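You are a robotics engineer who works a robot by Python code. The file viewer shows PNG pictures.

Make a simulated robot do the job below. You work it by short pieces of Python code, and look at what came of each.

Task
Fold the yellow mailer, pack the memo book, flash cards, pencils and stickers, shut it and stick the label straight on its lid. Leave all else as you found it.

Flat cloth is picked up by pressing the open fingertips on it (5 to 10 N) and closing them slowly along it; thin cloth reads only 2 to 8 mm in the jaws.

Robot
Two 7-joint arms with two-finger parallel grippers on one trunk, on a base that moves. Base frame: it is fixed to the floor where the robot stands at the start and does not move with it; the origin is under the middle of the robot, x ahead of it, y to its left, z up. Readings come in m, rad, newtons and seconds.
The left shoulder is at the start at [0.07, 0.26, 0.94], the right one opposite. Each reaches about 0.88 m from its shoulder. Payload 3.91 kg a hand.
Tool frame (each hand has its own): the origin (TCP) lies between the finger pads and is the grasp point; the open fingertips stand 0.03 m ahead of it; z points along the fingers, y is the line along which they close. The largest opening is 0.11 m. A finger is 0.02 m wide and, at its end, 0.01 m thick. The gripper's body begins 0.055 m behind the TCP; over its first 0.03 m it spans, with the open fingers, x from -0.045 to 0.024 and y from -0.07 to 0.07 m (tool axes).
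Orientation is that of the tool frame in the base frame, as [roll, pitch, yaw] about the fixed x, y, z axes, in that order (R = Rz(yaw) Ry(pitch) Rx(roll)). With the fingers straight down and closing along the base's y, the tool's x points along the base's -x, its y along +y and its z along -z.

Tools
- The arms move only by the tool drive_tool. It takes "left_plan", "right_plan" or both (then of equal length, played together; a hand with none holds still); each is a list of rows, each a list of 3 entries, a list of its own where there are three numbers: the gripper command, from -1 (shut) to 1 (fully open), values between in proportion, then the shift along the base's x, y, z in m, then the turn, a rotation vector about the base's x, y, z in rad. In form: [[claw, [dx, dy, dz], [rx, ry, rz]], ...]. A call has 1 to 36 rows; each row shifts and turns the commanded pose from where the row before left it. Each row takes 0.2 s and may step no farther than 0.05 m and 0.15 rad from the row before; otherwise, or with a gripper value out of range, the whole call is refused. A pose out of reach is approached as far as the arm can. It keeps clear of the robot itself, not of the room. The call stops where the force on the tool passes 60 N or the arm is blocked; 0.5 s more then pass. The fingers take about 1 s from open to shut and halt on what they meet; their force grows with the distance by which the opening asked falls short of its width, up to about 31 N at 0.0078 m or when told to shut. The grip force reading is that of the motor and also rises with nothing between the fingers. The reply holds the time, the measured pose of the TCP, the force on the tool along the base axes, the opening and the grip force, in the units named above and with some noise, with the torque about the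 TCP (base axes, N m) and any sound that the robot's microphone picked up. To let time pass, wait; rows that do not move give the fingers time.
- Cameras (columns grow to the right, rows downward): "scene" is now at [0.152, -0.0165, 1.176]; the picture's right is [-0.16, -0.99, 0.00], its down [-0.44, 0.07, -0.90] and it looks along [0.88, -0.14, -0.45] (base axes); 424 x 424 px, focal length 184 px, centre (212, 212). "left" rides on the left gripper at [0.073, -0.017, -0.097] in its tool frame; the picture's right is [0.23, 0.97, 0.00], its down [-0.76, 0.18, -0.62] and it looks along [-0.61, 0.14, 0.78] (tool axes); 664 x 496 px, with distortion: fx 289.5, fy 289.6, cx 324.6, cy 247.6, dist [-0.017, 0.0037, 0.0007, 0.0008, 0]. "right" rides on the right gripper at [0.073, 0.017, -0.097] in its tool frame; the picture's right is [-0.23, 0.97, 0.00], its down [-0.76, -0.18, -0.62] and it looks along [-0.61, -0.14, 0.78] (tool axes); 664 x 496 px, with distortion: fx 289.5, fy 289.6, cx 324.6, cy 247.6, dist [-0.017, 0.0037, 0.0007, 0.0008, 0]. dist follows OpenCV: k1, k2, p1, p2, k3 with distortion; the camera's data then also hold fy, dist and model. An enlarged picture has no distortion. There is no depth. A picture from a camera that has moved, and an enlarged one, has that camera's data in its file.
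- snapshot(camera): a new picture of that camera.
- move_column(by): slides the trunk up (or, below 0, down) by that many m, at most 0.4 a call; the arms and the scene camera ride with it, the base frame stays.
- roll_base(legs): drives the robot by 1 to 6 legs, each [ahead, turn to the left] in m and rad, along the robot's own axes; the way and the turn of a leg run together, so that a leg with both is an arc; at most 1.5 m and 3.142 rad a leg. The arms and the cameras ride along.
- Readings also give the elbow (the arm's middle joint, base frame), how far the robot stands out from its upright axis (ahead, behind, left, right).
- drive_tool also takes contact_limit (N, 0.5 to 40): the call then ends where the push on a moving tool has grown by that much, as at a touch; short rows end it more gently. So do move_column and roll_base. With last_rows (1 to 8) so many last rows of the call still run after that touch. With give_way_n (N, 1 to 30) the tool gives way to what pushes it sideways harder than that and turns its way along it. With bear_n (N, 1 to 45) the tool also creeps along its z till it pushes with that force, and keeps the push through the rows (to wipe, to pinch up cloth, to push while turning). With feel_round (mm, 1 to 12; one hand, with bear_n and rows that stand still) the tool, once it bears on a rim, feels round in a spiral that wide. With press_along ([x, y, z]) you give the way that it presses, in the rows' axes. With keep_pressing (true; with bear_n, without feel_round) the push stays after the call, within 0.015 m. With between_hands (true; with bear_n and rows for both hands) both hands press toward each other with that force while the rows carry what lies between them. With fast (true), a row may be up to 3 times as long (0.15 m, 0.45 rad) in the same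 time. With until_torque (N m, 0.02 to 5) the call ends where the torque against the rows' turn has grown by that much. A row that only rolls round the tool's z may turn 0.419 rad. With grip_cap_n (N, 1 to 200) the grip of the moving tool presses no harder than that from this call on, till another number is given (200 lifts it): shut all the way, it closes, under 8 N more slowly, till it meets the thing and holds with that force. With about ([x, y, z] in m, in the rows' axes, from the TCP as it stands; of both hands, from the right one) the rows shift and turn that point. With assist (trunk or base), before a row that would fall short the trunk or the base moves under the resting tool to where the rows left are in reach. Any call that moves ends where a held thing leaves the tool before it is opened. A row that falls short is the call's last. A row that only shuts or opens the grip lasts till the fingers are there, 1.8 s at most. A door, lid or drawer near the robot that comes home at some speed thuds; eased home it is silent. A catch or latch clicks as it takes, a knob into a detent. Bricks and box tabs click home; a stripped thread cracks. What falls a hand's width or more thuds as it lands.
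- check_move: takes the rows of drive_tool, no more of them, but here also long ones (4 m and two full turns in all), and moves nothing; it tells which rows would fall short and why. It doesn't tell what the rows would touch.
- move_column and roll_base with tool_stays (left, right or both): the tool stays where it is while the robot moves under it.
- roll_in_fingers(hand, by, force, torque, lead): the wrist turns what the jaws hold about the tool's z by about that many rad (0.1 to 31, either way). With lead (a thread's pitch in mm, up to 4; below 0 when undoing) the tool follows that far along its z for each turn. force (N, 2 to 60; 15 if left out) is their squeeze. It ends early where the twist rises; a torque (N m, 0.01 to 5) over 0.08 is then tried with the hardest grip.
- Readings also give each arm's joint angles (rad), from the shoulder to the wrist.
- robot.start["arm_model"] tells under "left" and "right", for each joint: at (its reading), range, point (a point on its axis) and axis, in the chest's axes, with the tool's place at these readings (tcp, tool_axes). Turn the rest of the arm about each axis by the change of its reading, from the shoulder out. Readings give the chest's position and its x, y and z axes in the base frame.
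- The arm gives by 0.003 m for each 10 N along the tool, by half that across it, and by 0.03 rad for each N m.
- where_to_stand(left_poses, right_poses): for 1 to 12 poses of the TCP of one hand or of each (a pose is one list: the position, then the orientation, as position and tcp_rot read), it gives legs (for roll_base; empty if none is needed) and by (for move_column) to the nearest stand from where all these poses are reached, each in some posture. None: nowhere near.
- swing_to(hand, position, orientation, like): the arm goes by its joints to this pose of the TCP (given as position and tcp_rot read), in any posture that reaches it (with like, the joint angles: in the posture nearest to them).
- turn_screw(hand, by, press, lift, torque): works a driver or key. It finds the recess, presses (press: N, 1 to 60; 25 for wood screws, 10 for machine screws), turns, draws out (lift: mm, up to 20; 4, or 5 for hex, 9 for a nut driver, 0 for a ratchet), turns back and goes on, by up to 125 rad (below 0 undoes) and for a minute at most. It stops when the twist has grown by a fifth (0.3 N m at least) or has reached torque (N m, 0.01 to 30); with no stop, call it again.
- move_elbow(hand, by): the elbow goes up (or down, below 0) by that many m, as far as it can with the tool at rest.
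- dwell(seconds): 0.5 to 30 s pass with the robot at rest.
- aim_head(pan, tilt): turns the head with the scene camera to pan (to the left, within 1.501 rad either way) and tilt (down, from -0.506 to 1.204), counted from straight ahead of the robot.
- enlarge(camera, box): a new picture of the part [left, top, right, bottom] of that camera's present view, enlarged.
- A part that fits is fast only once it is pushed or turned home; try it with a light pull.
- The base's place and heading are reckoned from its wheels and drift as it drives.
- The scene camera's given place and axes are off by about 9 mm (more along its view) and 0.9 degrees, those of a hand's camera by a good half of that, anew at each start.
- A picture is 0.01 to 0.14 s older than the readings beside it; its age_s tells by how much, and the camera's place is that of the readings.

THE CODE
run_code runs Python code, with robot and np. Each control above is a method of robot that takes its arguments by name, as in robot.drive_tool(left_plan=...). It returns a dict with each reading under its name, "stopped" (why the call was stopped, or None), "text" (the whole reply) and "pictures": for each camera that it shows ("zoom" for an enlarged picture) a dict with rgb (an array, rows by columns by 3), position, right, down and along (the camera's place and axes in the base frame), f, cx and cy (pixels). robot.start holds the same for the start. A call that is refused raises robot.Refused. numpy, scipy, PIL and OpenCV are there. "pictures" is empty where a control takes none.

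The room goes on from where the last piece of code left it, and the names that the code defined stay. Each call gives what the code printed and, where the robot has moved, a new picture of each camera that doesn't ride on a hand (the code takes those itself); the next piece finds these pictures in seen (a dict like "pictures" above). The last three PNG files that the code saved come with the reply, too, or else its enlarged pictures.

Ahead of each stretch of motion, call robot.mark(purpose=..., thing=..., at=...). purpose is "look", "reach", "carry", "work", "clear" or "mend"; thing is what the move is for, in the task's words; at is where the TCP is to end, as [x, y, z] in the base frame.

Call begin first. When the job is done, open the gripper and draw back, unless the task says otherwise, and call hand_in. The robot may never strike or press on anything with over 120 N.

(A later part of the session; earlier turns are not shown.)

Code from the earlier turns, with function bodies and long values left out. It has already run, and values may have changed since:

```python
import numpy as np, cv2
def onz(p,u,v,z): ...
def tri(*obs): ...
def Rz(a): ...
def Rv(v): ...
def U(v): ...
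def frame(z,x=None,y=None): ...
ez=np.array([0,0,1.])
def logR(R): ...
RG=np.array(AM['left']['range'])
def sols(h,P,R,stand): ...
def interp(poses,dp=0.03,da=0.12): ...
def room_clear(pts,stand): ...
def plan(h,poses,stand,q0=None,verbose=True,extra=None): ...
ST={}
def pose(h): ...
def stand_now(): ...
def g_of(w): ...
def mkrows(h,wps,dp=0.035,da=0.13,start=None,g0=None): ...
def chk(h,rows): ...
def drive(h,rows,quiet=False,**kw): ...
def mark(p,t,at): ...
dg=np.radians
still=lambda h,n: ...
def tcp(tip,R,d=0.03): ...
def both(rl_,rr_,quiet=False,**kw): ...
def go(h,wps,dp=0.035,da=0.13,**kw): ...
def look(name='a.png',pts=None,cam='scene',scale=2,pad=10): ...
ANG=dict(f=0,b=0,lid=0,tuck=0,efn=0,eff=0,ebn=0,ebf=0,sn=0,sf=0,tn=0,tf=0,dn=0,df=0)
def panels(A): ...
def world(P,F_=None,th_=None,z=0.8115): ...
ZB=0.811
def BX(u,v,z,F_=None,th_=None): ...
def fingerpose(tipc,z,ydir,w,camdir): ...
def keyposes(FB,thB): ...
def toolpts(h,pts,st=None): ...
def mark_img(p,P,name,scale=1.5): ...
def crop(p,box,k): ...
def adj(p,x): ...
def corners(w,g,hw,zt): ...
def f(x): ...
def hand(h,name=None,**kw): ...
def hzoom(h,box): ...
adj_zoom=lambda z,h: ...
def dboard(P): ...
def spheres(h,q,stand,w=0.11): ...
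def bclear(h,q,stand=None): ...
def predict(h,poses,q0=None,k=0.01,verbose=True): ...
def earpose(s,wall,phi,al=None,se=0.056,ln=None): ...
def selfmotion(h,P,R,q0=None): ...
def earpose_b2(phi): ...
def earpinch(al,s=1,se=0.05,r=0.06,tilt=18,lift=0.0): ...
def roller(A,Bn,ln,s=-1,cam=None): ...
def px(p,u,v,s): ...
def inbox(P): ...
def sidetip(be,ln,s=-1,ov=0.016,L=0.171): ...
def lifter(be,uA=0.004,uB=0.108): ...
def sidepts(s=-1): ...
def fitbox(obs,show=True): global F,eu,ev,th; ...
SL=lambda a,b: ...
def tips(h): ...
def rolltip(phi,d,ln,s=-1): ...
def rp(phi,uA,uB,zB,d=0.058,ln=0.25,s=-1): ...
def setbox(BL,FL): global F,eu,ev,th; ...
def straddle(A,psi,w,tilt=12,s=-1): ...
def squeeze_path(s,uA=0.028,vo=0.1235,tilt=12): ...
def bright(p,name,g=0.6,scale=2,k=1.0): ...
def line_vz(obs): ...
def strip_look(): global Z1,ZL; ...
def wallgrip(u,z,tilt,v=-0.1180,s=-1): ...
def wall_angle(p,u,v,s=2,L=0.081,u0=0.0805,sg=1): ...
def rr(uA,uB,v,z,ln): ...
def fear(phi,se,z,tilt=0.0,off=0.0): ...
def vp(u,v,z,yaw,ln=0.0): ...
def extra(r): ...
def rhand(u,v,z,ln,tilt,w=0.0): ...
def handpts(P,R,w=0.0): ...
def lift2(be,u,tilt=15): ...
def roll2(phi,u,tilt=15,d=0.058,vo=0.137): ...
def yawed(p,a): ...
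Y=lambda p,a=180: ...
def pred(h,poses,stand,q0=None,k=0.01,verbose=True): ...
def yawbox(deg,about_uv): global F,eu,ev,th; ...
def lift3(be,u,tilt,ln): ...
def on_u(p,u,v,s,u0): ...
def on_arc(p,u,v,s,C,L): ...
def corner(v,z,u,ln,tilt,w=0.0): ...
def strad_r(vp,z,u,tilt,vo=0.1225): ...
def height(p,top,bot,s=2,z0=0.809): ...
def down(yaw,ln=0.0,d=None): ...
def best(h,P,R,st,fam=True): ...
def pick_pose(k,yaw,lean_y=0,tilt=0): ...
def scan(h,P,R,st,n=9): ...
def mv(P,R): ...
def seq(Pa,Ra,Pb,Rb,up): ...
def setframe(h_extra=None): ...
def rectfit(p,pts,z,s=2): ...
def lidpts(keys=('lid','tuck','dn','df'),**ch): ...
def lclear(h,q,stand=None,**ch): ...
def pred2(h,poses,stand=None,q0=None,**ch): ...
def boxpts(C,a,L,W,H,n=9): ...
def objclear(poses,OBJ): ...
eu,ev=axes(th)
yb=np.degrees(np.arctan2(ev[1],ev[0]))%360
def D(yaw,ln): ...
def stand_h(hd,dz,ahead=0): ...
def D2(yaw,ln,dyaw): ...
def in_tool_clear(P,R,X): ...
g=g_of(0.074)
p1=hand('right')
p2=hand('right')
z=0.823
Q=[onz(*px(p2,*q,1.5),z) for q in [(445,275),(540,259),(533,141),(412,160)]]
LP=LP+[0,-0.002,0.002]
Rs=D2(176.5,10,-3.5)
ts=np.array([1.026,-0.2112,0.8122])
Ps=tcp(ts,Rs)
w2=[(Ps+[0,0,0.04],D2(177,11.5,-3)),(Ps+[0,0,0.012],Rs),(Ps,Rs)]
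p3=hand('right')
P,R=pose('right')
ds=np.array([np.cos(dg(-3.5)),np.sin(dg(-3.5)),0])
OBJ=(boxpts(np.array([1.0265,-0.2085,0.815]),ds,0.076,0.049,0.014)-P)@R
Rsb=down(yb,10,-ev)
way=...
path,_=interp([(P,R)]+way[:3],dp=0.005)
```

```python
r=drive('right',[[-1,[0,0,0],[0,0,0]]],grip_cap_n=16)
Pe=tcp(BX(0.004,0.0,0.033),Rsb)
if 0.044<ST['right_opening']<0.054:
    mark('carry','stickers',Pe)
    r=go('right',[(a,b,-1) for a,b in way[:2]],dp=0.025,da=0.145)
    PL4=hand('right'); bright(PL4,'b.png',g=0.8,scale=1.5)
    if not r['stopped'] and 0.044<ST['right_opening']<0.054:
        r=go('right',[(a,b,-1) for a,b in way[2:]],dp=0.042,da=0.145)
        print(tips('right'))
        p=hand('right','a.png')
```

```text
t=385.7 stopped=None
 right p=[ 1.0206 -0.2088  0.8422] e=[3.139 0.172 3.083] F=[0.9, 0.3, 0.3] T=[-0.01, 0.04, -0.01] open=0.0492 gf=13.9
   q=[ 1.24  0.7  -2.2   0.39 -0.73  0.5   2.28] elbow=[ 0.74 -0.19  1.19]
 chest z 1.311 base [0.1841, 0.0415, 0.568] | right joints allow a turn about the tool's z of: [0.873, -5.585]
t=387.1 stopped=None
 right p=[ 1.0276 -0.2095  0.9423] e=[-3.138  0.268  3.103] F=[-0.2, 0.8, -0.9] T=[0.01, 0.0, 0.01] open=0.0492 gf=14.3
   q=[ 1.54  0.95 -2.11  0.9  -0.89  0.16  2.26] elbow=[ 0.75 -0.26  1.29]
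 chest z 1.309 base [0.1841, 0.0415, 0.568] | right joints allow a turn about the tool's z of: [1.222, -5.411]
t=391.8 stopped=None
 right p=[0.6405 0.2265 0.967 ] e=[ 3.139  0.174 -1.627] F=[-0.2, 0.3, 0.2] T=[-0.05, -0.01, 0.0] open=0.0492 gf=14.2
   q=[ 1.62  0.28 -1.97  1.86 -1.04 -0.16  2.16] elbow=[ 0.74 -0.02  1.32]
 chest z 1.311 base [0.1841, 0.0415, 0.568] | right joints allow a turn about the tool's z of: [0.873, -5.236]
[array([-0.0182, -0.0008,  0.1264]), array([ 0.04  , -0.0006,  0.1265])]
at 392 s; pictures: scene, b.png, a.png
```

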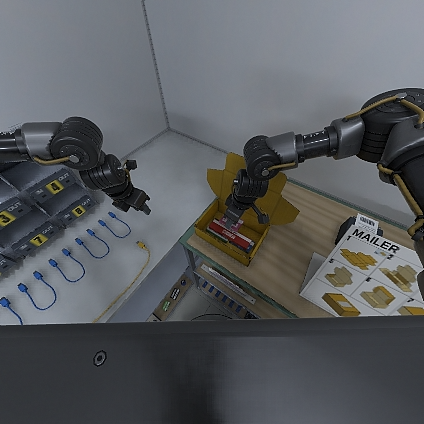

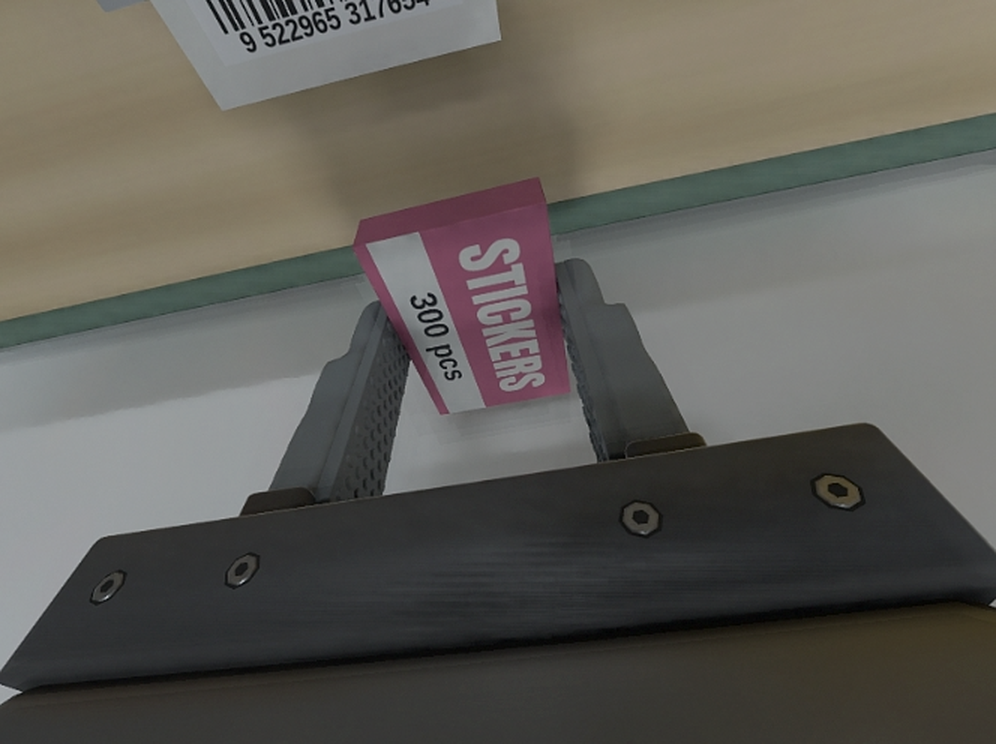

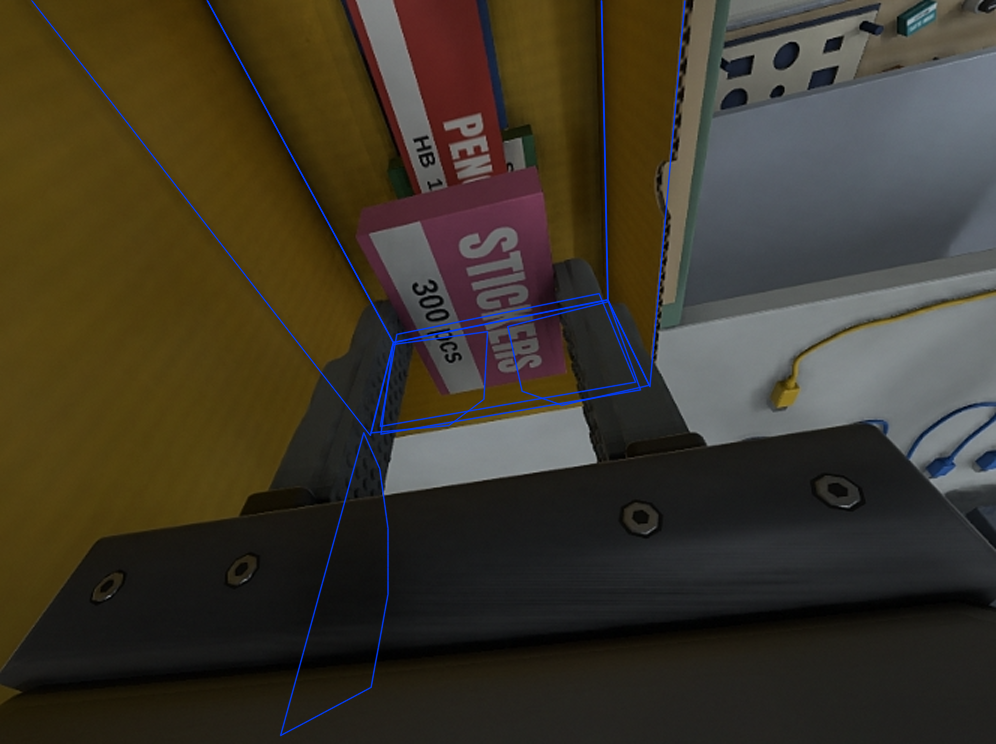

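```python
r=go('right',[(tcp(BX(0.006,0.0,0.08),Rsb),Rsb,None),(tcp(BX(0.0045,0.0,0.049),Rsb),Rsb,None)],dp=0.028)
print(tips('right'))
r=go('right',[(tcp(BX(0.0045,0.0,0.029),Rsb),Rsb,None)],dp=0.004,contact_limit=3)
print(tips('right')); extra(r)
p=hand('right','a.png'); pz=look('b.png')
```

```text
t=393.5 stopped=None
 right p=[0.6462 0.2251 0.8874] e=[ 3.139  0.174 -1.627] F=[-0.3, -0.1, -0.3] T=[-0.01, -0.01, 0.0] open=0.0492 gf=14.5
   q=[ 1.47  0.26 -2.04  1.71 -0.94 -0.24  2.02] elbow=[ 0.73 -0.    1.26]
 chest z 1.313 base [0.1841, 0.0415, 0.568] | right joints allow a turn about the tool's z of: [1.047, -5.236]
[array([-0.0239,  0.0003,  0.0468]), array([0.0343, 0.0005, 0.0469])]
t=394.7 stopped=stopped in row 3 (right hand): the force on the tool changed by as much as was asked; the commanded pose now lies on the row's line, as far along as the tool got
 right p=[0.6473 0.2248 0.8833] e=[ 3.139  0.174 -1.627] F=[-1.4, 0.2, -0.8] T=[0.03, -0.02, -0.01] open=0.0492 gf=14.2
   q=[ 1.46  0.26 -2.04  1.7  -0.93 -0.24  2.01] elbow=[ 0.73 -0.01  1.26]
 chest z 1.313 base [0.1841, 0.0415, 0.568] | right joints allow a turn about the tool's z of: [1.047, -5.236] | stopped in row 3 (right hand): the force on the tool changed by as much as was asked; the commanded pose now lies on the row's line, as far along as the tool got
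[array([-0.025 ,  0.0005,  0.0427]), array([0.0332, 0.0007, 0.0428])]
[]
at 395 s; pictures: scene, a.png, b.png
```

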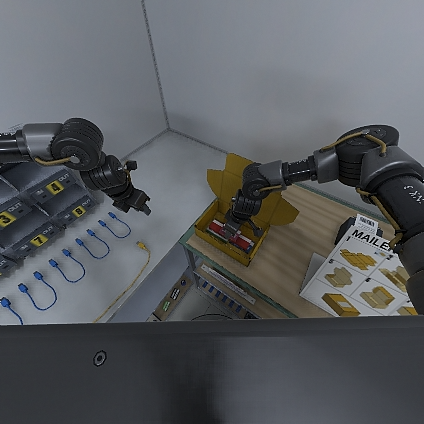

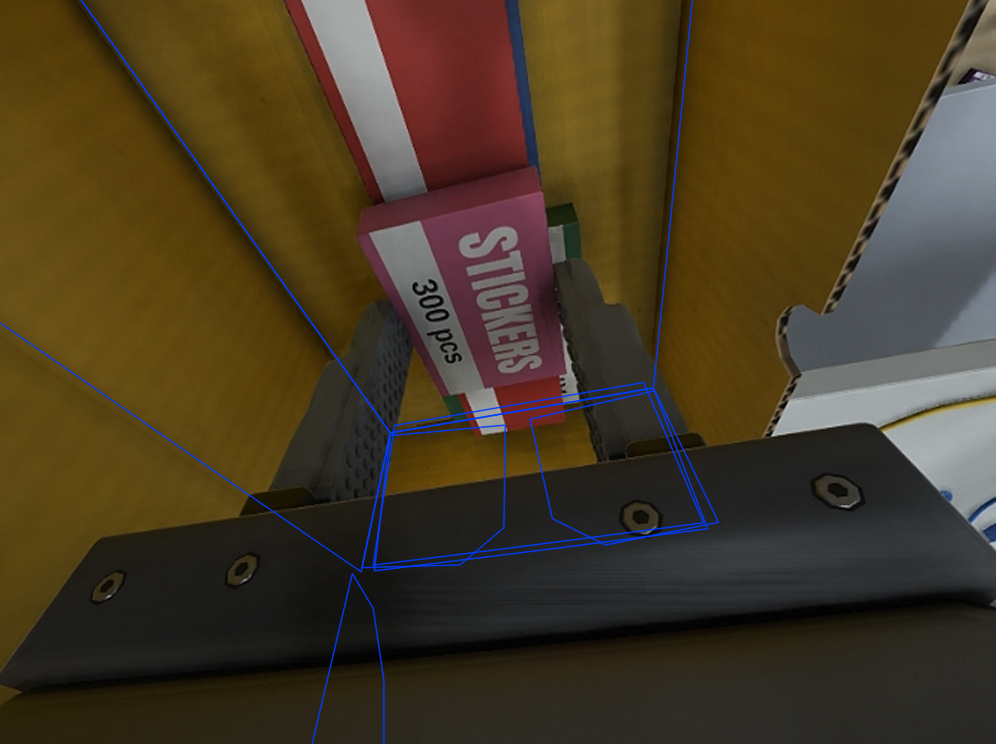

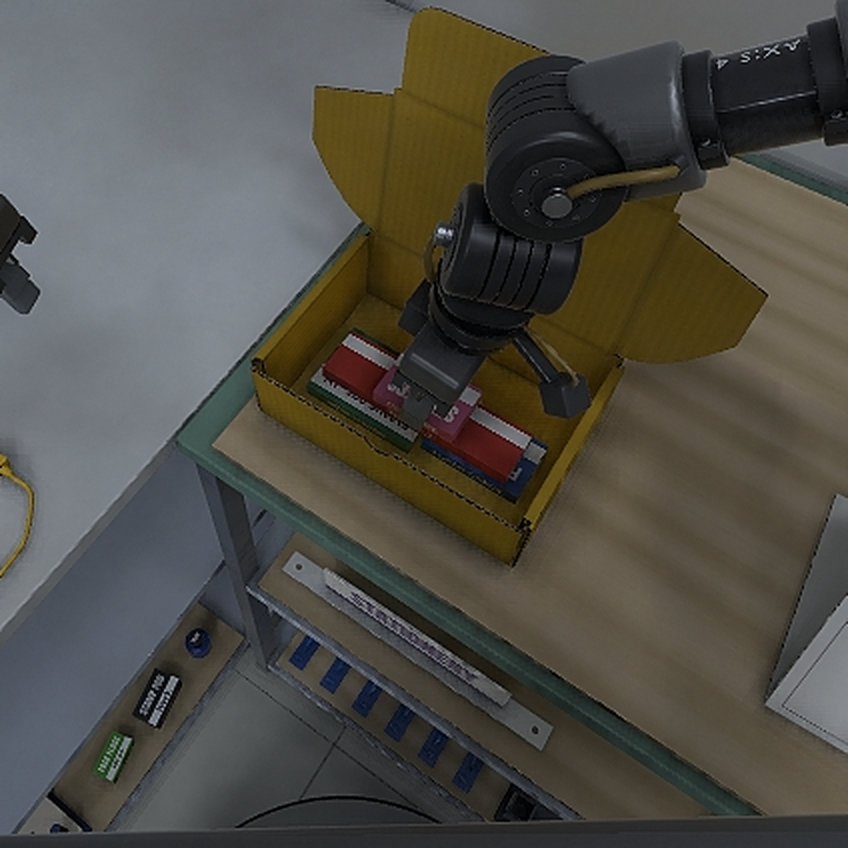

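```python
for z in (0.030,0.035,0.04,0.045,0.05):
    Q=[inbox(onz(*px(p,*q,1.5),ZB+z)) for q in [(362,210),(536,167)]]; T=[inbox(onz(*px(p,*q,1.5),ZB+z)) for q in [(359,236),(543,190),(566,373),(445,394)]]
    print(z,'bottom w %.4f'%np.linalg.norm(Q[0]-Q[1]),np.round(Q[0],4),'top w %.4f %.4f'%(np.linalg.norm(T[0]-T[1]),np.linalg.norm(T[2]-T[3])),np.round(T,4)[:,:2].tolist())
for z in (0.0285,0.032):
    Q=[inbox(onz(*px(p,*q,1.5),ZB+z)) for q in [(375,200),(527,165),(564,424),(474,435)]]; print(np.round(Q,4))
```

```text
0.03 bottom w 0.0519 [-0.0227  0.0334  0.03  ] top w 0.0575 0.0542 [[-0.0272, 0.0257], [0.0303, 0.0264], [0.0298, -0.0572], [-0.0243, -0.0567]]
0.035 bottom w 0.0498 [-0.0209  0.0357  0.035 ] top w 0.0551 0.0520 [[-0.0252, 0.0283], [0.0299, 0.0289], [0.0295, -0.0512], [-0.0225, -0.0507]]
0.04 bottom w 0.0476 [-0.019  0.038  0.04 ] top w 0.0528 0.0497 [[-0.0232, 0.0309], [0.0296, 0.0315], [0.0292, -0.0452], [-0.0206, -0.0448]]
0.045 bottom w 0.0455 [-0.0172  0.0402  0.045 ] top w 0.0504 0.0475 [[-0.0212, 0.0335], [0.0292, 0.0341], [0.0289, -0.0392], [-0.0187, -0.0388]]
0.05 bottom w 0.0434 [-0.0154  0.0425  0.05  ] top w 0.0480 0.0453 [[-0.0192, 0.0361], [0.0289, 0.0367], [0.0285, -0.0332], [-0.0168, -0.0328]]
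[[-0.0182  0.0346  0.0285]
 [ 0.0269  0.0339  0.0285]
 [ 0.0256 -0.0984  0.0285]
 [-0.0204 -0.095   0.0285]]
[[-0.0171  0.0362  0.032 ]
 [ 0.0267  0.0355  0.032 ]
 [ 0.0255 -0.0931  0.032 ]
 [-0.0192 -0.0898  0.032 ]]
at 395 s; pictures: none, as the robot has not moved
```

```python
r=go('right',[(tcp(BX(0.0045,0.0,0.034),Rsb),Rsb,None)],dp=0.003,contact_limit=4.5)
print(tips('right')); extra(r)
p=hand('right','a.png')
```

```text
t=395.9 stopped=stopped in row 3 (right hand): the force on the tool changed by as much as was asked; the commanded pose now lies on the row's line, as far along as the tool got
 right p=[0.6463 0.2233 0.8809] e=[ 3.141  0.179 -1.636] F=[-0.1, 0.9, 0.1] T=[-0.01, -0.05, 0.02] open=0.0492 gf=14.8
   q=[ 1.45  0.26 -2.04  1.7  -0.93 -0.26  2.01] elbow=[ 0.74 -0.01  1.25]
 chest z 1.312 base [0.1841, 0.0415, 0.568] | right joints allow a turn about the tool's z of: [1.047, -5.236] | stopped in row 3 (right hand): the force on the tool changed by as much as was asked; the commanded pose now lies on the row's line, as far along as the tool got
[array([-0.0242,  0.0022,  0.0404]), array([0.034 , 0.0018, 0.0404])]
[]
at 396 s; pictures: scene, a.png
```

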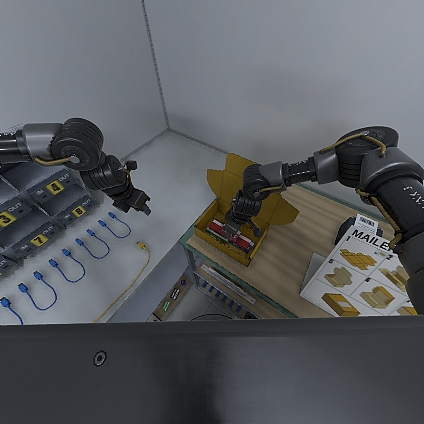

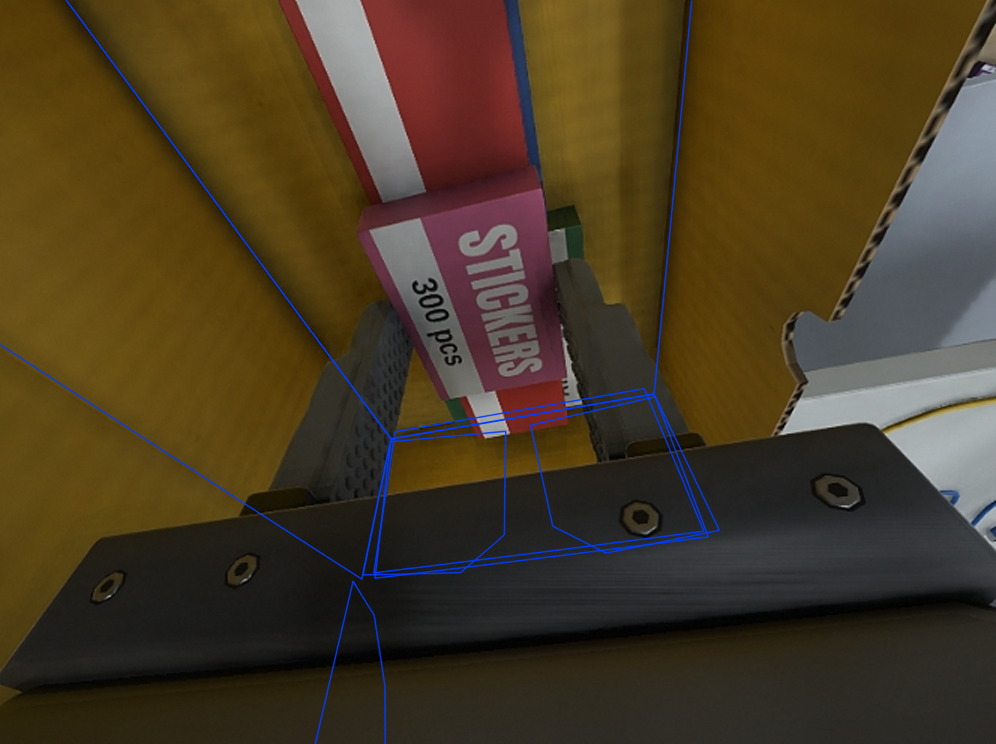

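```python
BANG=85.0
def lidframe(lam):
    H=BX(-0.079-0.081*np.cos(dg(BANG)),0,0.081*np.sin(dg(BANG))+0.0005)
    ea=np.cos(dg(lam))*eu+np.sin(dg(lam))*ez; en=np.sin(dg(lam))*eu-np.cos(dg(lam))*ez
    return H,ea,en
def flappt(sg,lam,phi,a,s,off=0):
    H,ea,en=lidframe(lam); es=sg*np.cos(dg(phi))*ev+np.sin(dg(phi))*en; no=sg*np.sin(dg(phi))*ev-np.cos(dg(phi))*en
    return H+a*ea+sg*0.111*ev+s*es+off*no,ea,es,no
def flappose(sg,lam,phi,beta,cam,a=0.10,s=0.045,back=0):
    T,ea,es,no=flappt(sg,lam,phi,a,s); b=dg(beta)
    z=-(np.cos(b)*ea+np.sin(b)*es); x=cam*(np.sin(b)*ea-np.cos(b)*es); R_=frame(z,x=x)
    return tcp(T,R_)-back*z,R_
def tuckpt(lam,phi,t,v=0,off=0):
    H,ea,en=lidframe(lam); et=np.cos(dg(phi))*ea+np.sin(dg(phi))*en; no=np.sin(dg(phi))*ea-np.cos(dg(phi))*en
    return H+0.153*ea+t*et+v*ev+off*no,et,no
def ang(lam,dn=0,df=0,tuck=0): return dict(lid=180-BANG-lam,b=BANG,dn=dn,df=df,tuck=tuck)
def densepts(keys,n=14,**ch):
    A=dict(ANG); A.update(ch); o=panels(A); out=[]
    for k in keys:
        W=world(o[k]); c=W.mean(0); E=np.concatenate([np.linspace(W[i],W[(i+1)%len(W)],n) for i in range(len(W))])
        out+= [c+(E-c)*t for t in np.linspace(1,0.1,8)]
    return np.concatenate(out)
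def hclear(h,P,R,X,w=None):
    L=(X-P)@R
    def bd(lo,hi): return np.linalg.norm(np.maximum(0,np.maximum(np.array(lo)-L,L-np.array(hi))),axis=1).min()
    cy=0.02 if h=='right' else -0.02
    body=min(bd([-0.024,-0.07,-0.11],[0.024,0.07,-0.055]),bd([-0.047,-0.028,-0.11],[0,0.028,-0.058]))
    wrist=(np.hypot(np.hypot(L[:,0],L[:,1]),np.maximum(0,np.maximum(-0.22-L[:,2],L[:,2]+0.13)))-0.045).min()
    cam=(np.linalg.norm(L-[0.083,cy,-0.11],axis=1)-0.03).min()
    o=[body,wrist,cam]
    if w is not None: o.append(min(bd([-0.01,w/2,-0.055],[0.01,w/2+0.012,0.03]),bd([-0.01,-w/2-0.012,-0.055],[0.01,-w/2,0.03])))
    return np.round(o,3)
TRAY=('f','b','sn','sf')
st=stand_now()
for cam in (1,-1):
  for beta in (20,30):
    seq=[(96,0),(96,33),(96,66),(96,95),(75,95),(55,95),(38,95)]
    print('cam',cam,'beta',beta,[ (tuple(hclear('right',*flappose(1,l,f,beta,cam),densepts(('lid','tuck')+TRAY,**ang(l))).tolist())) for l,f in seq])
    for hd in (0.0,0.2,0.4,0.568):
      for dz in (0,-0.12):
        s_=(st[0],st[1],hd,st[3]+dz); res=[]
        for h,sg in (('right',1),('left',-1)):
            res.append(round(float(plan(h,[flappose(sg,l,f,beta,cam) for l,f in seq[:4]],s_,verbose=False)[0]),2))
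            res.append(round(float(plan(h,[flappose(sg,l,f,beta,cam) for l,f in seq],s_,verbose=False)[0]),2))
        print('   hd',hd,'dz',dz,res)
```

```text
cam 1 beta 20 [(0.056, 0.066, 0.022), (0.055, 0.066, 0.025), (0.053, 0.064, 0.025), (0.045, 0.058, 0.023), (0.045, 0.058, 0.023), (0.045, 0.058, 0.023), (0.035, 0.058, 0.023)]
   hd 0.0 dz 0 [0.12, -0.9, 0.37, -0.9]
   hd 0.0 dz -0.12 [0.13, -1.0, 0.3, -1.0]
   hd 0.2 dz 0 [0.31, -1.0, 0.33, -0.9]
   hd 0.2 dz -0.12 [0.32, -1.0, 0.26, -1.0]
   hd 0.4 dz 0 [0.31, -1.0, -0.9, -0.9]
   hd 0.4 dz -0.12 [0.29, -1.0, -1.0, -1.0]
   hd 0.568 dz 0 [-1.0, -1.0, -1.0, -1.0]
   hd 0.568 dz -0.12 [-1.0, -1.0, -1.0, -1.0]
cam 1 beta 30 [(0.071, 0.087, 0.043), (0.07, 0.087, 0.044), (0.068, 0.085, 0.042), (0.06, 0.08, 0.038), (0.06, 0.08, 0.038), (0.056, 0.08, 0.038), (0.027, 0.061, 0.038)]
   hd 0.0 dz 0 [0.08, -1.0, 0.31, -1.0]
   hd 0.0 dz -0.12 [0.11, -1.0, 0.11, -1.0]
   hd 0.2 dz 0 [0.23, -1.0, 0.34, -0.9]
   hd 0.2 dz -0.12 [0.25, -1.0, 0.24, -1.0]
   hd 0.4 dz 0 [0.14, -1.0, -0.9, -0.9]
   hd 0.4 dz -0.12 [-0.9, -1.0, 0.02, -1.0]
   hd 0.568 dz 0 [-1.0, -1.0, -1.0, -1.0]
   hd 0.568 dz -0.12 [-1.0, -1.0, -1.0, -1.0]
cam -1 beta 20 [(0.035, 0.066, 0.146), (0.034, 0.066, 0.145), (0.033, 0.064, 0.143), (0.028, 0.058, 0.139), (0.028, 0.058, 0.13), (0.028, 0.058, 0.08), (0.028, 0.058, 0.064)]
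   hd 0.0 dz 0 [-0.9, -0.9, 0.16, -0.9]
   hd 0.0 dz -0.12 [-0.9, -1.0, 0.13, -1.0]
   hd 0.2 dz 0 [-0.9, -1.0, 0.3, -0.9]
   hd 0.2 dz -0.12 [-0.9, -1.0, 0.24, -1.0]
   hd 0.4 dz 0 [-1.0, -1.0, -0.9, -0.9]
   hd 0.4 dz -0.12 [-1.0, -1.0, -1.0, -1.0]
   hd 0.568 dz 0 [-1.0, -1.0, -1.0, -1.0]
   hd 0.568 dz -0.12 [-1.0, -1.0, -1.0, -1.0]
cam -1 beta 30 [(0.052, 0.087, 0.16), (0.052, 0.087, 0.16), (0.05, 0.085, 0.159), (0.046, 0.08, 0.154), (0.046, 0.08, 0.108), (0.046, 0.08, 0.064), (0.028, 0.061, 0.057)]
   hd 0.0 dz 0 [-0.9, -1.0, 0.1, -1.0]
   hd 0.0 dz -0.12 [-0.9, -1.0, 0.01, -1.0]
   hd 0.2 dz 0 [-0.9, -1.0, 0.25, -0.9]
   hd 0.2 dz -0.12 [-1.0, -1.0, 0.17, -1.0]
   hd 0.4 dz 0 [-1.0, -1.0, -0.9, -0.9]
   hd 0.4 dz -0.12 [-1.0, -1.0, 0.02, -1.0]
   hd 0.568 dz 0 [-1.0, -1.0, -1.0, -1.0]
   hd 0.568 dz -0.12 [-1.0, -1.0, -1.0, -1.0]
at 396 s; pictures: none, as the robot has not moved
```

```python
import time
t0=time.time()
def margin1(h,P,R,s_):
    Q,pts=sols(h,P,R,s_)
    if len(Q)==0: return -1
    m=np.minimum(np.minimum(Q-RG[:,0],RG[:,1]-Q).min(1),room_clear(pts,s_)*8+0.05); return round(float(m.max()),2)
for back in (0,0.06,0.12):
  for hd in (0.1,0.25):
    for dz in (0,-0.1,-0.2):
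        s_=(st[0]-back*np.cos(0.38),st[1]-back*np.sin(0.38),hd,st[3]+dz)
        row=[]
        for (l,f,b) in [(96,0,25),(96,95,20),(60,95,10),(45,95,8),(35,95,8),(45,95,25)]:
            row.append((margin1('right',*flappose(1,l,f,b,1),s_),margin1('left',*flappose(-1,l,f,b,1),s_)))
        print(back,hd,dz,row)
print(time.time()-t0)
for l,b in [(60,10),(45,8),(35,8),(35,12)]: print(l,b,hclear('right',*flappose(1,l,95,b,1),densepts(('lid','tuck')+TRAY,**ang(l))))
```

```text
0 0.1 0 [(0.63, 0.4), (0.22, 0.41), (-1, -1), (-1, 0.23), (-0.21, 0.31), (-0.16, 0.25)]
0 0.1 -0.1 [(0.6, 0.33), (0.22, 0.35), (-1, 0.06), (-1, 0.01), (-1, 0.05), (-1, 0.04)]
0 0.1 -0.2 [(0.61, 0.24), (0.24, 0.31), (0.05, 0.02), (-1, -1), (-1, -1), (-1, -1)]
0 0.25 0 [(0.62, 0.3), (0.35, 0.4), (-1, 0.35), (-1, 0.33), (-0.34, 0.41), (-0.24, 0.4)]
0 0.25 -0.1 [(0.6, 0.27), (0.37, 0.39), (-1, -1), (-1, 0.12), (-1, 0.15), (-1, 0.14)]
0 0.25 -0.2 [(0.55, 0.07), (0.37, 0.4), (0.12, -1), (-1, 0.02), (-1, -1), (-1, -1)]
0.06 0.1 0 [(0.58, 0.09), (0.16, 0.44), (0.12, 0.41), (0.15, 0.39), (0.13, 0.46), (0.05, 0.47)]
0.06 0.1 -0.1 [(0.58, 0.01), (0.17, 0.38), (0.02, 0.27), (-1, 0.18), (-1, -1), (-1, -1)]
0.06 0.1 -0.2 [(0.56, 0.06), (0.15, 0.32), (0.06, -1), (-1, 0.08), (-1, 0.05), (-1, 0.03)]
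0.06 0.25 0 [(0.61, 0.19), (0.31, 0.45), (0.07, 0.54), (0.05, 0.5), (0.03, 0.56), (0.03, 0.57)]
0.06 0.25 -0.1 [(0.55, 0.01), (0.33, 0.4), (0.1, 0.41), (-1, 0.32), (-1, 0.32), (-1, 0.32)]
0.06 0.25 -0.2 [(0.53, -1), (0.32, 0.38), (0.12, 0.37), (-1, -1), (-1, 0.16), (-1, 0.15)]
0.12 0.1 0 [(0.37, -1), (0.03, 0.42), (0.26, 0.62), (0.3, 0.57), (0.29, 0.61), (0.22, 0.63)]
0.12 0.1 -0.1 [(0.39, -1), (0.01, 0.37), (0.05, 0.49), (0.11, 0.39), (0.12, 0.38), (0.07, 0.38)]
0.12 0.1 -0.2 [(0.36, -1), (-1, 0.32), (0.06, 0.46), (-1, 0.29), (-1, 0.24), (-1, 0.07)]
0.12 0.25 0 [(0.58, -1), (0.27, 0.44), (0.17, 0.73), (0.2, 0.69), (0.18, 0.72), (0.11, 0.73)]
0.12 0.25 -0.1 [(0.54, -1), (0.26, 0.39), (0.14, 0.61), (-1, 0.53), (0.01, 0.5), (-1, 0.5)]
0.12 0.25 -0.2 [(0.52, -1), (0.22, 0.35), (0.18, 0.51), (0.02, 0.44), (-1, 0.38), (-1, 0.35)]
0.6595959663391113
60 10 [0.03  0.035 0.018]
45 8 [0.027 0.03  0.019]
35 8 [0.027 0.03  0.019]
35 12 [0.033 0.039 0.018]
at 396 s; pictures: none, as the robot has not moved
```

```python
def tuckpose(lam,phi,gam,cam,t=0.035,v=0,back=0):
    """gam: hand body leans toward +v by gam; cam=+1 camera toward +v"""
    T,et,no=tuckpt(lam,phi,t,v); g_=dg(gam)
    z=-(np.cos(g_)*et+np.sin(g_)*ev); x=cam*(np.cos(g_)*ev-np.sin(g_)*et); R_=frame(z,x=x)
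    return tcp(T,R_)-back*z,R_
for h,hds,vs in (('left',(0.2,0.3),(-0.04,)),('right',(0.2,0.3,0.568),(0.04,))):
  for hd in hds:
    for cam in (1,-1):
      for gam in ((-45,-25,0,20) if h=='left' else (-20,0,25,45)):
        s_=(st[0],st[1],hd,st[3])
        res=[round(float(plan(h,[tuckpose(96,f,gam,cam,v=vs[0],back=b) for f,b in [(0,0.06),(0,0),(30,0),(60,0),(pm,0),(pm,0.045)]],s_,verbose=False)[0]),2) for pm in (70,85,100)]
        print(h,hd,'cam',cam,'gam',gam,res)
```

```text
left 0.2 cam 1 gam -45 [-0.9, -0.9, -0.9]
left 0.2 cam 1 gam -25 [-1.0, -0.9, -0.9]
left 0.2 cam 1 gam 0 [-1.0, -0.9, -0.9]
left 0.2 cam 1 gam 20 [-1.0, -0.9, -0.9]
left 0.2 cam -1 gam -45 [0.51, 0.51, 0.51]
left 0.2 cam -1 gam -25 [0.26, 0.31, 0.4]
left 0.2 cam -1 gam 0 [-1.0, -0.9, -0.9]
left 0.2 cam -1 gam 20 [-0.9, -0.9, -0.9]
left 0.3 cam 1 gam -45 [0.05, -0.9, -0.9]
left 0.3 cam 1 gam -25 [0.0, -0.9, -0.9]
left 0.3 cam 1 gam 0 [-1.0, -0.9, -0.9]
left 0.3 cam 1 gam 20 [-1.0, -1.0, -1.0]
left 0.3 cam -1 gam -45 [0.4, 0.4, 0.4]
left 0.3 cam -1 gam -25 [0.33, 0.33, 0.33]
left 0.3 cam -1 gam 0 [-1.0, -0.9, -0.9]
left 0.3 cam -1 gam 20 [-1.0, -1.0, -1.0]
right 0.2 cam 1 gam -20 [-1.0, -1.0, -1.0]
right 0.2 cam 1 gam 0 [-1.0, -1.0, -1.0]
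right 0.2 cam 1 gam 25 [-0.9, -0.9, -0.9]
right 0.2 cam 1 gam 45 [-0.9, -0.9, -0.9]
right 0.2 cam -1 gam -20 [-1.0, -1.0, -1.0]
right 0.2 cam -1 gam 0 [-1.0, -1.0, -1.0]
right 0.2 cam -1 gam 25 [-0.9, -0.9, -0.9]
right 0.2 cam -1 gam 45 [-0.9, -0.9, -0.9]
right 0.3 cam 1 gam -20 [-1.0, -1.0, -1.0]
right 0.3 cam 1 gam 0 [-1.0, -1.0, -1.0]
right 0.3 cam 1 gam 25 [-0.9, -0.9, -0.9]
right 0.3 cam 1 gam 45 [-1.0, -0.9, -0.9]
right 0.3 cam -1 gam -20 [-1.0, -1.0, -1.0]
right 0.3 cam -1 gam 0 [-1.0, -1.0, -1.0]
right 0.3 cam -1 gam 25 [-0.9, -0.9, -0.9]
right 0.3 cam -1 gam 45 [-1.0, -0.9, -0.9]
right 0.568 cam 1 gam -20 [-1.0, -1.0, -1.0]
right 0.568 cam 1 gam 0 [-1.0, -1.0, -1.0]
right 0.568 cam 1 gam 25 [-1.0, -1.0, -1.0]
right 0.568 cam 1 gam 45 [-1.0, -1.0, -0.9]
right 0.568 cam -1 gam -20 [-1.0, -1.0, -1.0]
right 0.568 cam -1 gam 0 [-1.0, -1.0, -1.0]
right 0.568 cam -1 gam 25 [-1.0, -1.0, -1.0]
right 0.568 cam -1 gam 45 [-1.0, -1.0, -1.0]
at 396 s; pictures: none, as the robot has not moved
```

```python
for hd in (0.15,0.25):
  s_=(st[0],st[1],hd,st[3])
  for h,sg,cam in (('right',1,1),('left',-1,1),('left',-1,-1)):
    for beta in (25,32,40):
        seq=[(0,0.05),(0,0),(33,0),(66,0),(100,0),(100,0.05)]
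        ps=[flappose(sg,96,f,beta,cam,a=0.098,s=0.047,back=b) for f,b in seq]
        X=densepts(('lid','tuck'),**ang(96,tuck=46))
        cl=np.min([hclear(h,*p_,X,w=0.004 if b==0 else 0.03) for p_,(f,b) in zip(ps,seq)],0)
        print(hd,h,cam,beta,round(float(plan(h,ps,s_,verbose=False)[0]),2),cl)
```

```text
0.15 right 1 25 0.19 [0.004 0.025 0.038 0.024]
0.15 right 1 32 0.12 [0.016 0.036 0.034 0.036]
0.15 right 1 40 0.03 [0.03  0.05  0.034 0.037]
0.15 left 1 25 0.3 [0.004 0.025 0.038 0.024]
0.15 left 1 32 0.24 [0.016 0.036 0.034 0.036]
0.15 left 1 40 0.25 [0.03  0.05  0.034 0.037]
0.15 left -1 25 0.03 [0.    0.025 0.092 0.024]
0.15 left -1 32 -1.0 [0.    0.036 0.105 0.036]
0.15 left -1 40 -1.0 [0.013 0.05  0.12  0.037]
0.25 right 1 25 0.26 [0.004 0.025 0.038 0.024]
0.25 right 1 32 0.16 [0.016 0.036 0.034 0.036]
0.25 right 1 40 0.08 [0.03  0.05  0.034 0.037]
0.25 left 1 25 0.2 [0.004 0.025 0.038 0.024]
0.25 left 1 32 0.14 [0.016 0.036 0.034 0.036]
0.25 left 1 40 0.12 [0.03  0.05  0.034 0.037]
0.25 left -1 25 0.1 [0.    0.025 0.092 0.024]
0.25 left -1 32 0.02 [0.    0.036 0.105 0.036]
0.25 left -1 40 -0.9 [0.013 0.05  0.12  0.037]
at 396 s; pictures: none, as the robot has not moved
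```

```python
def outR(sg,gam,camang,fwd=0):
    """hand leaning outward by gam and toward the robot by fwd; camera toward camang (0 far, 90 outward, 180 robot)"""
    d=-np.cos(dg(camang))*eu+sg*np.sin(dg(camang))*ev; R_=frame(-ez,x=d)
    R_=Rv(U(np.cross(-ez,-sg*ev))*dg(gam))@R_
    return Rv(U(np.cross(-ez,-eu))*dg(fwd))@R_
def pushpose(sg,lam,phi,R_,a=0.112,s=0.04,gap=0.0):
    C,ea,es,no=flappt(sg,lam,phi,a,s,0.0015+gap); n=R_.T@no
    sup=0.009*abs(n[0])+0.008*abs(n[1])
    return tcp(C+no*sup,R_),R_
for hd in (0.15,0.25):
  s_=(st[0],st[1],hd,st[3])
  for h,sg,cams in (('right',1,(0,45,90)),('left',-1,(0,90,135,180))):
    for ca in cams:
      for gam in (25,40):
        seq=[(96,50),(94,75),(90,98),(70,98),(50,98),(32,98)]
        R_=outR(sg,gam,ca,8); ps=[pushpose(sg,l,f,R_) for l,f in seq]
        cl=np.min([hclear(h,*p_,densepts(('lid','tuck')+TRAY,**ang(l,tuck=46)),w=0.0) for p_,(l,f) in zip(ps,seq)],0)
        m,qs=plan(h,ps,s_,verbose=False)
        print(hd,h,ca,gam,round(float(m),2),cl,None if qs is None else (np.round(qs[0],1),np.round(qs[-1],1),min(bclear(h,q,s_) for q in qs)))
```

```text
0.15 right 0 25 0.49 [0.01  0.056 0.087 0.01 ] (array([ 1.7,  0.4, -1.9,  1.9, -0.9, -0.2,  0.1]), array([ 1.5,  0.2, -2.1,  2. , -0.7, -0.5,  0.2]), (0.054, 21))
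0.15 right 0 40 0.4 [0.028 0.073 0.099 0.016] (array([ 1.3,  0.6, -1.5,  1.9, -0.9, -0.2, -0.3]), array([ 1.1,  0.5, -1.6,  2. , -0.7, -0.6, -0.3]), (0.028, 15))
0.15 right 45 25 0.48 [0.016 0.057 0.11  0.013] (array([ 1.7,  0.4, -1.9,  1.9, -0.8, -0.2,  0.8]), array([ 1.6,  0.2, -2.1,  2. , -0.7, -0.5,  1. ]), (0.051, 23))
0.15 right 45 40 0.4 [0.031 0.075 0.122 0.017] (array([ 1.3,  0.6, -1.5,  1.9, -0.9, -0.2,  0.5]), array([ 1.1,  0.5, -1.7,  2. , -0.7, -0.6,  0.5]), (0.028, 15))
0.15 right 90 25 0.48 [0.017 0.056 0.114 0.013] (array([ 1.6,  0.4, -1.8,  1.9, -0.9, -0.2,  1.6]), array([ 1.4,  0.2, -1.8,  2. , -0.9, -0.5,  1.8]), (0.026, 23))
0.15 right 90 40 0.41 [0.033 0.074 0.128 0.017] (array([ 1.7,  0.5, -2.1,  1.9, -0.4, -0.2,  1.5]), array([ 1.4,  0.4, -2.1,  2.1, -0.3, -0.5,  1.4]), (0.004, 23))
0.15 left 0 25 0.47 [0.01  0.056 0.087 0.01 ] (array([ 1.7,  0.7, -1.9,  1.5, -0.9,  0.4, -0.9]), array([ 1.4,  0.9, -1.8,  1.8, -0.9,  0.1, -0.9]), (0.412, 21))
0.15 left 0 40 0.63 [0.028 0.073 0.099 0.016] (array([ 1.6,  0.8, -1.9,  1.3, -0.8,  0.7, -1. ]), array([ 1.3,  0.9, -1.8,  1.7, -0.7,  0.4, -1. ]), (0.44, 21))
0.15 left 90 25 0.55 [0.017 0.056 0.114 0.013] (array([ 1.7,  0.7, -2. ,  1.5, -0.9,  0.4,  0.7]), array([ 1.5,  0.9, -2. ,  1.9, -0.8,  0.1,  0.7]), (0.438, 22))
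0.15 left 90 40 0.59 [0.033 0.074 0.128 0.017] (array([ 1.6,  0.8, -2. ,  1.4, -0.7,  0.7,  0.6]), array([ 1.3,  0.9, -1.8,  1.7, -0.7,  0.4,  0.5]), (0.463, 22))
0.15 left 135 25 0.53 [0.017 0.058 0.091 0.014] (array([ 1.7,  0.7, -2. ,  1.5, -0.8,  0.4,  1.5]), array([ 1.4,  0.9, -1.8,  1.8, -0.8,  0.1,  1.5]), (0.429, 19))
0.15 left 135 40 0.49 [0.031 0.075 0.107 0.017] (array([ 1.7,  0.7, -2.1,  1.4, -0.6,  0.7,  1.4]), array([ 1.4,  0.9, -2. ,  1.7, -0.6,  0.4,  1.4]), (0.454, 19))
0.15 left 180 25 0.5 [0.01  0.056 0.062 0.01 ] (array([ 1.7,  0.7, -2. ,  1.5, -0.9,  0.4,  2.2]), array([ 1.4,  0.9, -1.9,  1.8, -0.8,  0.1,  2.2]), (0.412, 19))
0.15 left 180 40 0.59 [0.028 0.073 0.075 0.016] (array([ 1.6,  0.8, -1.8,  1.3, -0.9,  0.7,  2.1]), array([ 1.2,  0.9, -1.7,  1.7, -0.8,  0.3,  2.1]), (0.441, 19))
0.25 right 0 25 0.39 [0.01  0.056 0.087 0.01 ] (array([ 1.6,  0.5, -1.7,  2. , -1. , -0.2,  0.1]), array([ 1.4,  0.4, -1.8,  2.1, -1. , -0.6,  0.3]), (0.054, 21))
0.25 right 0 40 0.35 [0.028 0.073 0.099 0.016] (array([ 1.4,  0.7, -1.6,  2. , -0.8, -0.3, -0.2]), array([ 1.1,  0.6, -1.6,  2.1, -0.7, -0.6, -0.3]), (0.016, 11))
0.25 right 45 25 0.39 [0.016 0.057 0.11  0.013] (array([ 1.7,  0.5, -1.9,  2. , -0.9, -0.2,  0.9]), array([ 1.4,  0.3, -1.9,  2.1, -0.9, -0.6,  1. ]), (0.051, 23))
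0.25 right 45 40 0.35 [0.031 0.075 0.122 0.017] (array([ 1.4,  0.7, -1.6,  2. , -0.7, -0.3,  0.6]), array([ 1.2,  0.6, -1.8,  2.1, -0.5, -0.6,  0.6]), (0.026, 15))
0.25 right 90 25 0.39 [0.017 0.056 0.114 0.013] (array([ 1.8,  0.5, -2. ,  2. , -0.8, -0.2,  1.7]), array([ 1.5,  0.3, -2. ,  2.1, -0.8, -0.6,  1.9]), (0.026, 23))
0.25 right 90 40 0.35 [0.033 0.074 0.128 0.017] (array([ 1.3,  0.7, -1.5,  2. , -0.9, -0.3,  1.4]), array([ 1.1,  0.6, -1.6,  2.1, -0.7, -0.7,  1.3]), (0.004, 23))
0.25 left 0 25 0.51 [0.01  0.056 0.087 0.01 ] (array([ 1.7,  0.5, -2.1,  1.4, -0.8,  0.5, -0.9]), array([ 1.5,  0.7, -1.9,  1.8, -0.8,  0.1, -0.9]), (0.412, 21))
0.25 left 0 40 0.58 [0.028 0.073 0.099 0.016] (array([ 1.6,  0.6, -2. ,  1.2, -0.8,  0.8, -1. ]), array([ 1.3,  0.8, -1.7,  1.6, -0.8,  0.4, -1.1]), (0.44, 21))
0.25 left 90 25 0.52 [0.017 0.056 0.114 0.013] (array([ 1.7,  0.5, -2. ,  1.4, -0.9,  0.5,  0.6]), array([ 1.4,  0.7, -1.8,  1.7, -0.9,  0.1,  0.7]), (0.438, 22))
0.25 left 90 40 0.54 [0.033 0.074 0.128 0.017] (array([ 1.6,  0.6, -2. ,  1.2, -0.7,  0.8,  0.6]), array([ 1.4,  0.8, -1.8,  1.6, -0.7,  0.4,  0.5]), (0.463, 22))
0.25 left 135 25 0.57 [0.017 0.058 0.091 0.014] (array([ 1.7,  0.5, -2. ,  1.4, -0.9,  0.5,  1.4]), array([ 1.5,  0.7, -1.9,  1.7, -0.8,  0.1,  1.5]), (0.429, 19))
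0.25 left 135 40 0.54 [0.031 0.075 0.107 0.017] (array([ 1.6,  0.6, -2. ,  1.2, -0.7,  0.8,  1.4]), array([ 1.4,  0.8, -1.8,  1.6, -0.7,  0.4,  1.3]), (0.454, 19))
0.25 left 180 25 0.51 [0.01  0.056 0.062 0.01 ] (array([ 1.7,  0.5, -2.1,  1.4, -0.8,  0.5,  2.2]), array([ 1.5,  0.7, -1.9,  1.8, -0.8,  0.1,  2.2]), (0.412, 19))
0.25 left 180 40 0.5 [0.028 0.073 0.075 0.016] (array([ 1.6,  0.6, -2.1,  1.2, -0.7,  0.8,  2.2]), array([ 1.3,  0.8, -1.7,  1.6, -0.8,  0.4,  2.1]), (0.44, 19))
at 396 s; pictures: none, as the robot has not moved
```

```python
HD=0.21; dh=HD-ST['robot x, y, heading'][2]; C0=np.array([st[0],st[1],0])
s2=(st[0],st[1],HD,st[3])
BETA=22
def unturn(P,R,a): M=Rz(-a); return C0+M@(P-C0),M@R
wait={}; pre={}
for h,sg in (('right',1),('left',-1)):
    P_,R_=flappose(sg,96,0,BETA,1,a=0.098,s=0.047,back=0.075)
    R_=Rv(U(np.cross(-ez,-eu))*dg(12))@R_
    wait[h]=(P_+eu*0.075+ez*0.01,R_); pre[h]=unturn(*wait[h],dh); print(h,np.round(wait[h][0],3),np.round(pre[h][0],3),np.round(np.degrees(np.arctan2(pre[h][1][1,0],pre[h][1][0,0]))))
def slerpR(R0_,R1_,t): return Rv(logR(R1_@R0_.T)*t)@R0_
wr=[(tcp(BX(0.010,0.0,0.125),Rsb),Rsb),(tcp(BX(0.03,0.0,0.20),Rsb),D2(272,8,80)),(np.array([0.605,0.22,1.085]),D2(305,10,50)),(np.array([0.61,0.21,1.105]),D2(20,14,60)),pre['right']]
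q=pred2('right',wr); qr_=q
wl=[pre['left']]
ql_=pred2('left',wl)
for h,q in (('right',qr_),('left',ql_)):
    print(h,'turn sweep',[ (bclear(h,q,(st[0],st[1],a,st[3]))[0],lclear(h,q,(st[0],st[1],a,st[3]))[0]) for a in np.linspace(0.568,HD-0.03,5)])
for h,sg,q in (('right',1,qr_),('left',-1,ql_)):
    seq=[(0,0.06),(0,0),(33,0),(66,0),(102,0),(102,0.055)]
    print(h); pred2(h,[wait[h]]+[flappose(sg,96,f,BETA,1,a=0.098,s=0.047,back=b) for f,b in seq],stand=s2,q0=q,dn=-80,df=-80)
```

```text
right [0.671 0.031 1.096] [0.643 0.202 1.096] 110.0
left [0.695 0.425 1.096] [0.527 0.58  1.096] -75.0
1 [ 1.6   0.29 -1.95  1.86 -1.06 -0.17  2.16] elbow [ 0.74 -0.01  1.31] board (0.153, 11) lid (0.037, 19)
2 [ 1.77  0.25 -1.89  1.97 -1.16 -0.03  2.23] elbow [ 0.73 -0.    1.38] board (0.215, 11) lid (0.066, 19)
3 [ 1.92  0.19 -1.91  2.09 -1.17 -0.    1.83] elbow [0.71 0.01 1.43] board (0.233, 23) lid (0.109, 19)
4 [ 2.01  0.25 -1.97  2.18 -1.06 -0.04  0.54] elbow [ 0.71 -0.01  1.46] board (0.245, 21) lid (0.103, 23)
5 [ 1.93  0.5  -1.98  2.16 -0.87 -0.08 -1.26] elbow [ 0.74 -0.1   1.42] board (0.235, 13) lid (0.061, 21)
least: board (0.097, 11) lid (0.023, 19) err 0.000
1 [ 1.81  0.73 -1.9   1.53 -1.11  0.46 -2.55] elbow [0.23 0.65 1.37] board (0.648, 23) lid (0.306, 19)
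least: board (0.551, 21) lid (0.258, 23) err 0.000
right turn sweep [(0.235, 0.061), (0.194, 0.05), (0.153, 0.06), (0.116, 0.09), (0.088, 0.128)]
left turn sweep [(0.648, 0.306), (0.604, 0.25), (0.558, 0.199), (0.511, 0.153), (0.464, 0.101)]
right
1 [ 1.83  0.48 -1.99  1.74 -0.84  0.28 -1.53] elbow [ 0.67 -0.28  1.39] board (0.086, 22) lid (0.078, 23)
2 [ 1.71  0.42 -2.01  1.68 -0.79  0.2  -1.55] elbow [ 0.68 -0.25  1.35] board (0.082, 22) lid (0.025, 23)
3 [ 1.7   0.38 -1.93  1.89 -0.94 -0.14 -0.81] elbow [ 0.68 -0.24  1.35] board (0.084, 21) lid (0.026, 23)
4 [ 1.73  0.16 -1.92  1.89 -1.17 -0.24 -0.01] elbow [ 0.68 -0.15  1.36] board (0.103, 21) lid (0.025, 23)
5 [ 1.76 -0.1  -1.96  1.62 -1.33 -0.05  0.62] elbow [ 0.65 -0.06  1.37] board (0.16, 21) lid (0.022, 23)
6 [ 1.88 -0.11 -1.92  1.69 -1.35  0.05  0.68] elbow [ 0.64 -0.06  1.42] board (0.183, 21) lid (0.065, 23)
least: board (0.079, 22) lid (0.022, 23) err 0.000
left
1 [ 1.76  0.25 -2.27  0.77 -1.19  0.98 -2.81] elbow [0.55 0.45 1.36] board (0.47, 23) lid (0.078, 23)
2 [ 1.66  0.29 -2.15  0.86 -1.14  0.81 -2.73] elbow [0.54 0.47 1.33] board (0.436, 23) lid (0.025, 23)
3 [ 1.6   0.59 -1.78  1.39 -1.12  0.27 -1.97] elbow [0.49 0.56 1.32] board (0.44, 23) lid (0.026, 23)
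4 [ 1.57  0.63 -1.7   1.7  -1.16 -0.09 -1.19] elbow [0.48 0.57 1.31] board (0.397, 21) lid (0.025, 23)
5 [ 1.62  0.44 -1.77  1.78 -1.33 -0.27 -0.31] elbow [0.52 0.51 1.32] board (0.338, 21) lid (0.022, 23)
6 [ 1.75  0.45 -1.77  1.89 -1.37 -0.17 -0.21] elbow [0.51 0.51 1.37] board (0.343, 21) lid (0.065, 23)
least: board (0.338, 21) lid (0.022, 23) err 0.000
at 396 s; pictures: none, as the robot has not moved
```

```python
gw=g_of(0.036)
rr=mkrows('right',[(wr[0][0],wr[0][1],g_of(0.066)),(wr[1][0],wr[1][1],g_of(0.06))]+[(a,b,gw) for a,b in wr[2:]],dp=0.04,da=0.148,start=pose('right'),g0=g_of(0.066))
rl=mkrows('left',[(pre['left'][0],pre['left'][1],gw,18)],dp=0.04,da=0.148)
rl=still('left',len(rr)-len(rl))+rl
print(len(rr)); t=both(rl,rr,check=True)
if 'every row is in reach' in t and len(rr)<=36:
    mark('clear','stickers',wr[1][0])
    r=drive('right',[[g_of(0.066),[0,0,0],[0,0,0]]],grip_cap_n=200,quiet=True)
    mark('reach','dust flaps of the mailer',wait['right'][0])
    r=both(rl,rr)
    pz=look('b.png')
```

```text
29
check both 29 every row is in reach
t=402.9 stopped=None
 left p=[0.5265 0.5768 1.0947] e=[-3.032 -0.382 -1.311] F=[-0.4, -0.6, 0.5] T=[0.0, -0.04, -0.01] open=0.0356 gf=0.0
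   q=[ 1.81  0.74 -1.9   1.55 -1.1   0.45 -2.53] elbow=[0.23 0.65 1.38]
 right p=[0.6428 0.2024 1.0963] e=[ 3.03  -0.385  1.915] F=[-0.6, -0.5, -0.2] T=[0.0, 0.01, 0.0] open=0.0361 gf=0.0
   q=[ 1.9   0.5  -1.94  2.15 -0.9  -0.09 -1.28] elbow=[ 0.74 -0.1   1.41]
 chest z 1.313 base [0.1841, 0.0415, 0.568] | left joints allow a turn about the tool's z of: [0.524, -5.585] | right joints allow a turn about the tool's z of: [4.189, -1.745]
at 403 s; pictures: scene, b.png
```

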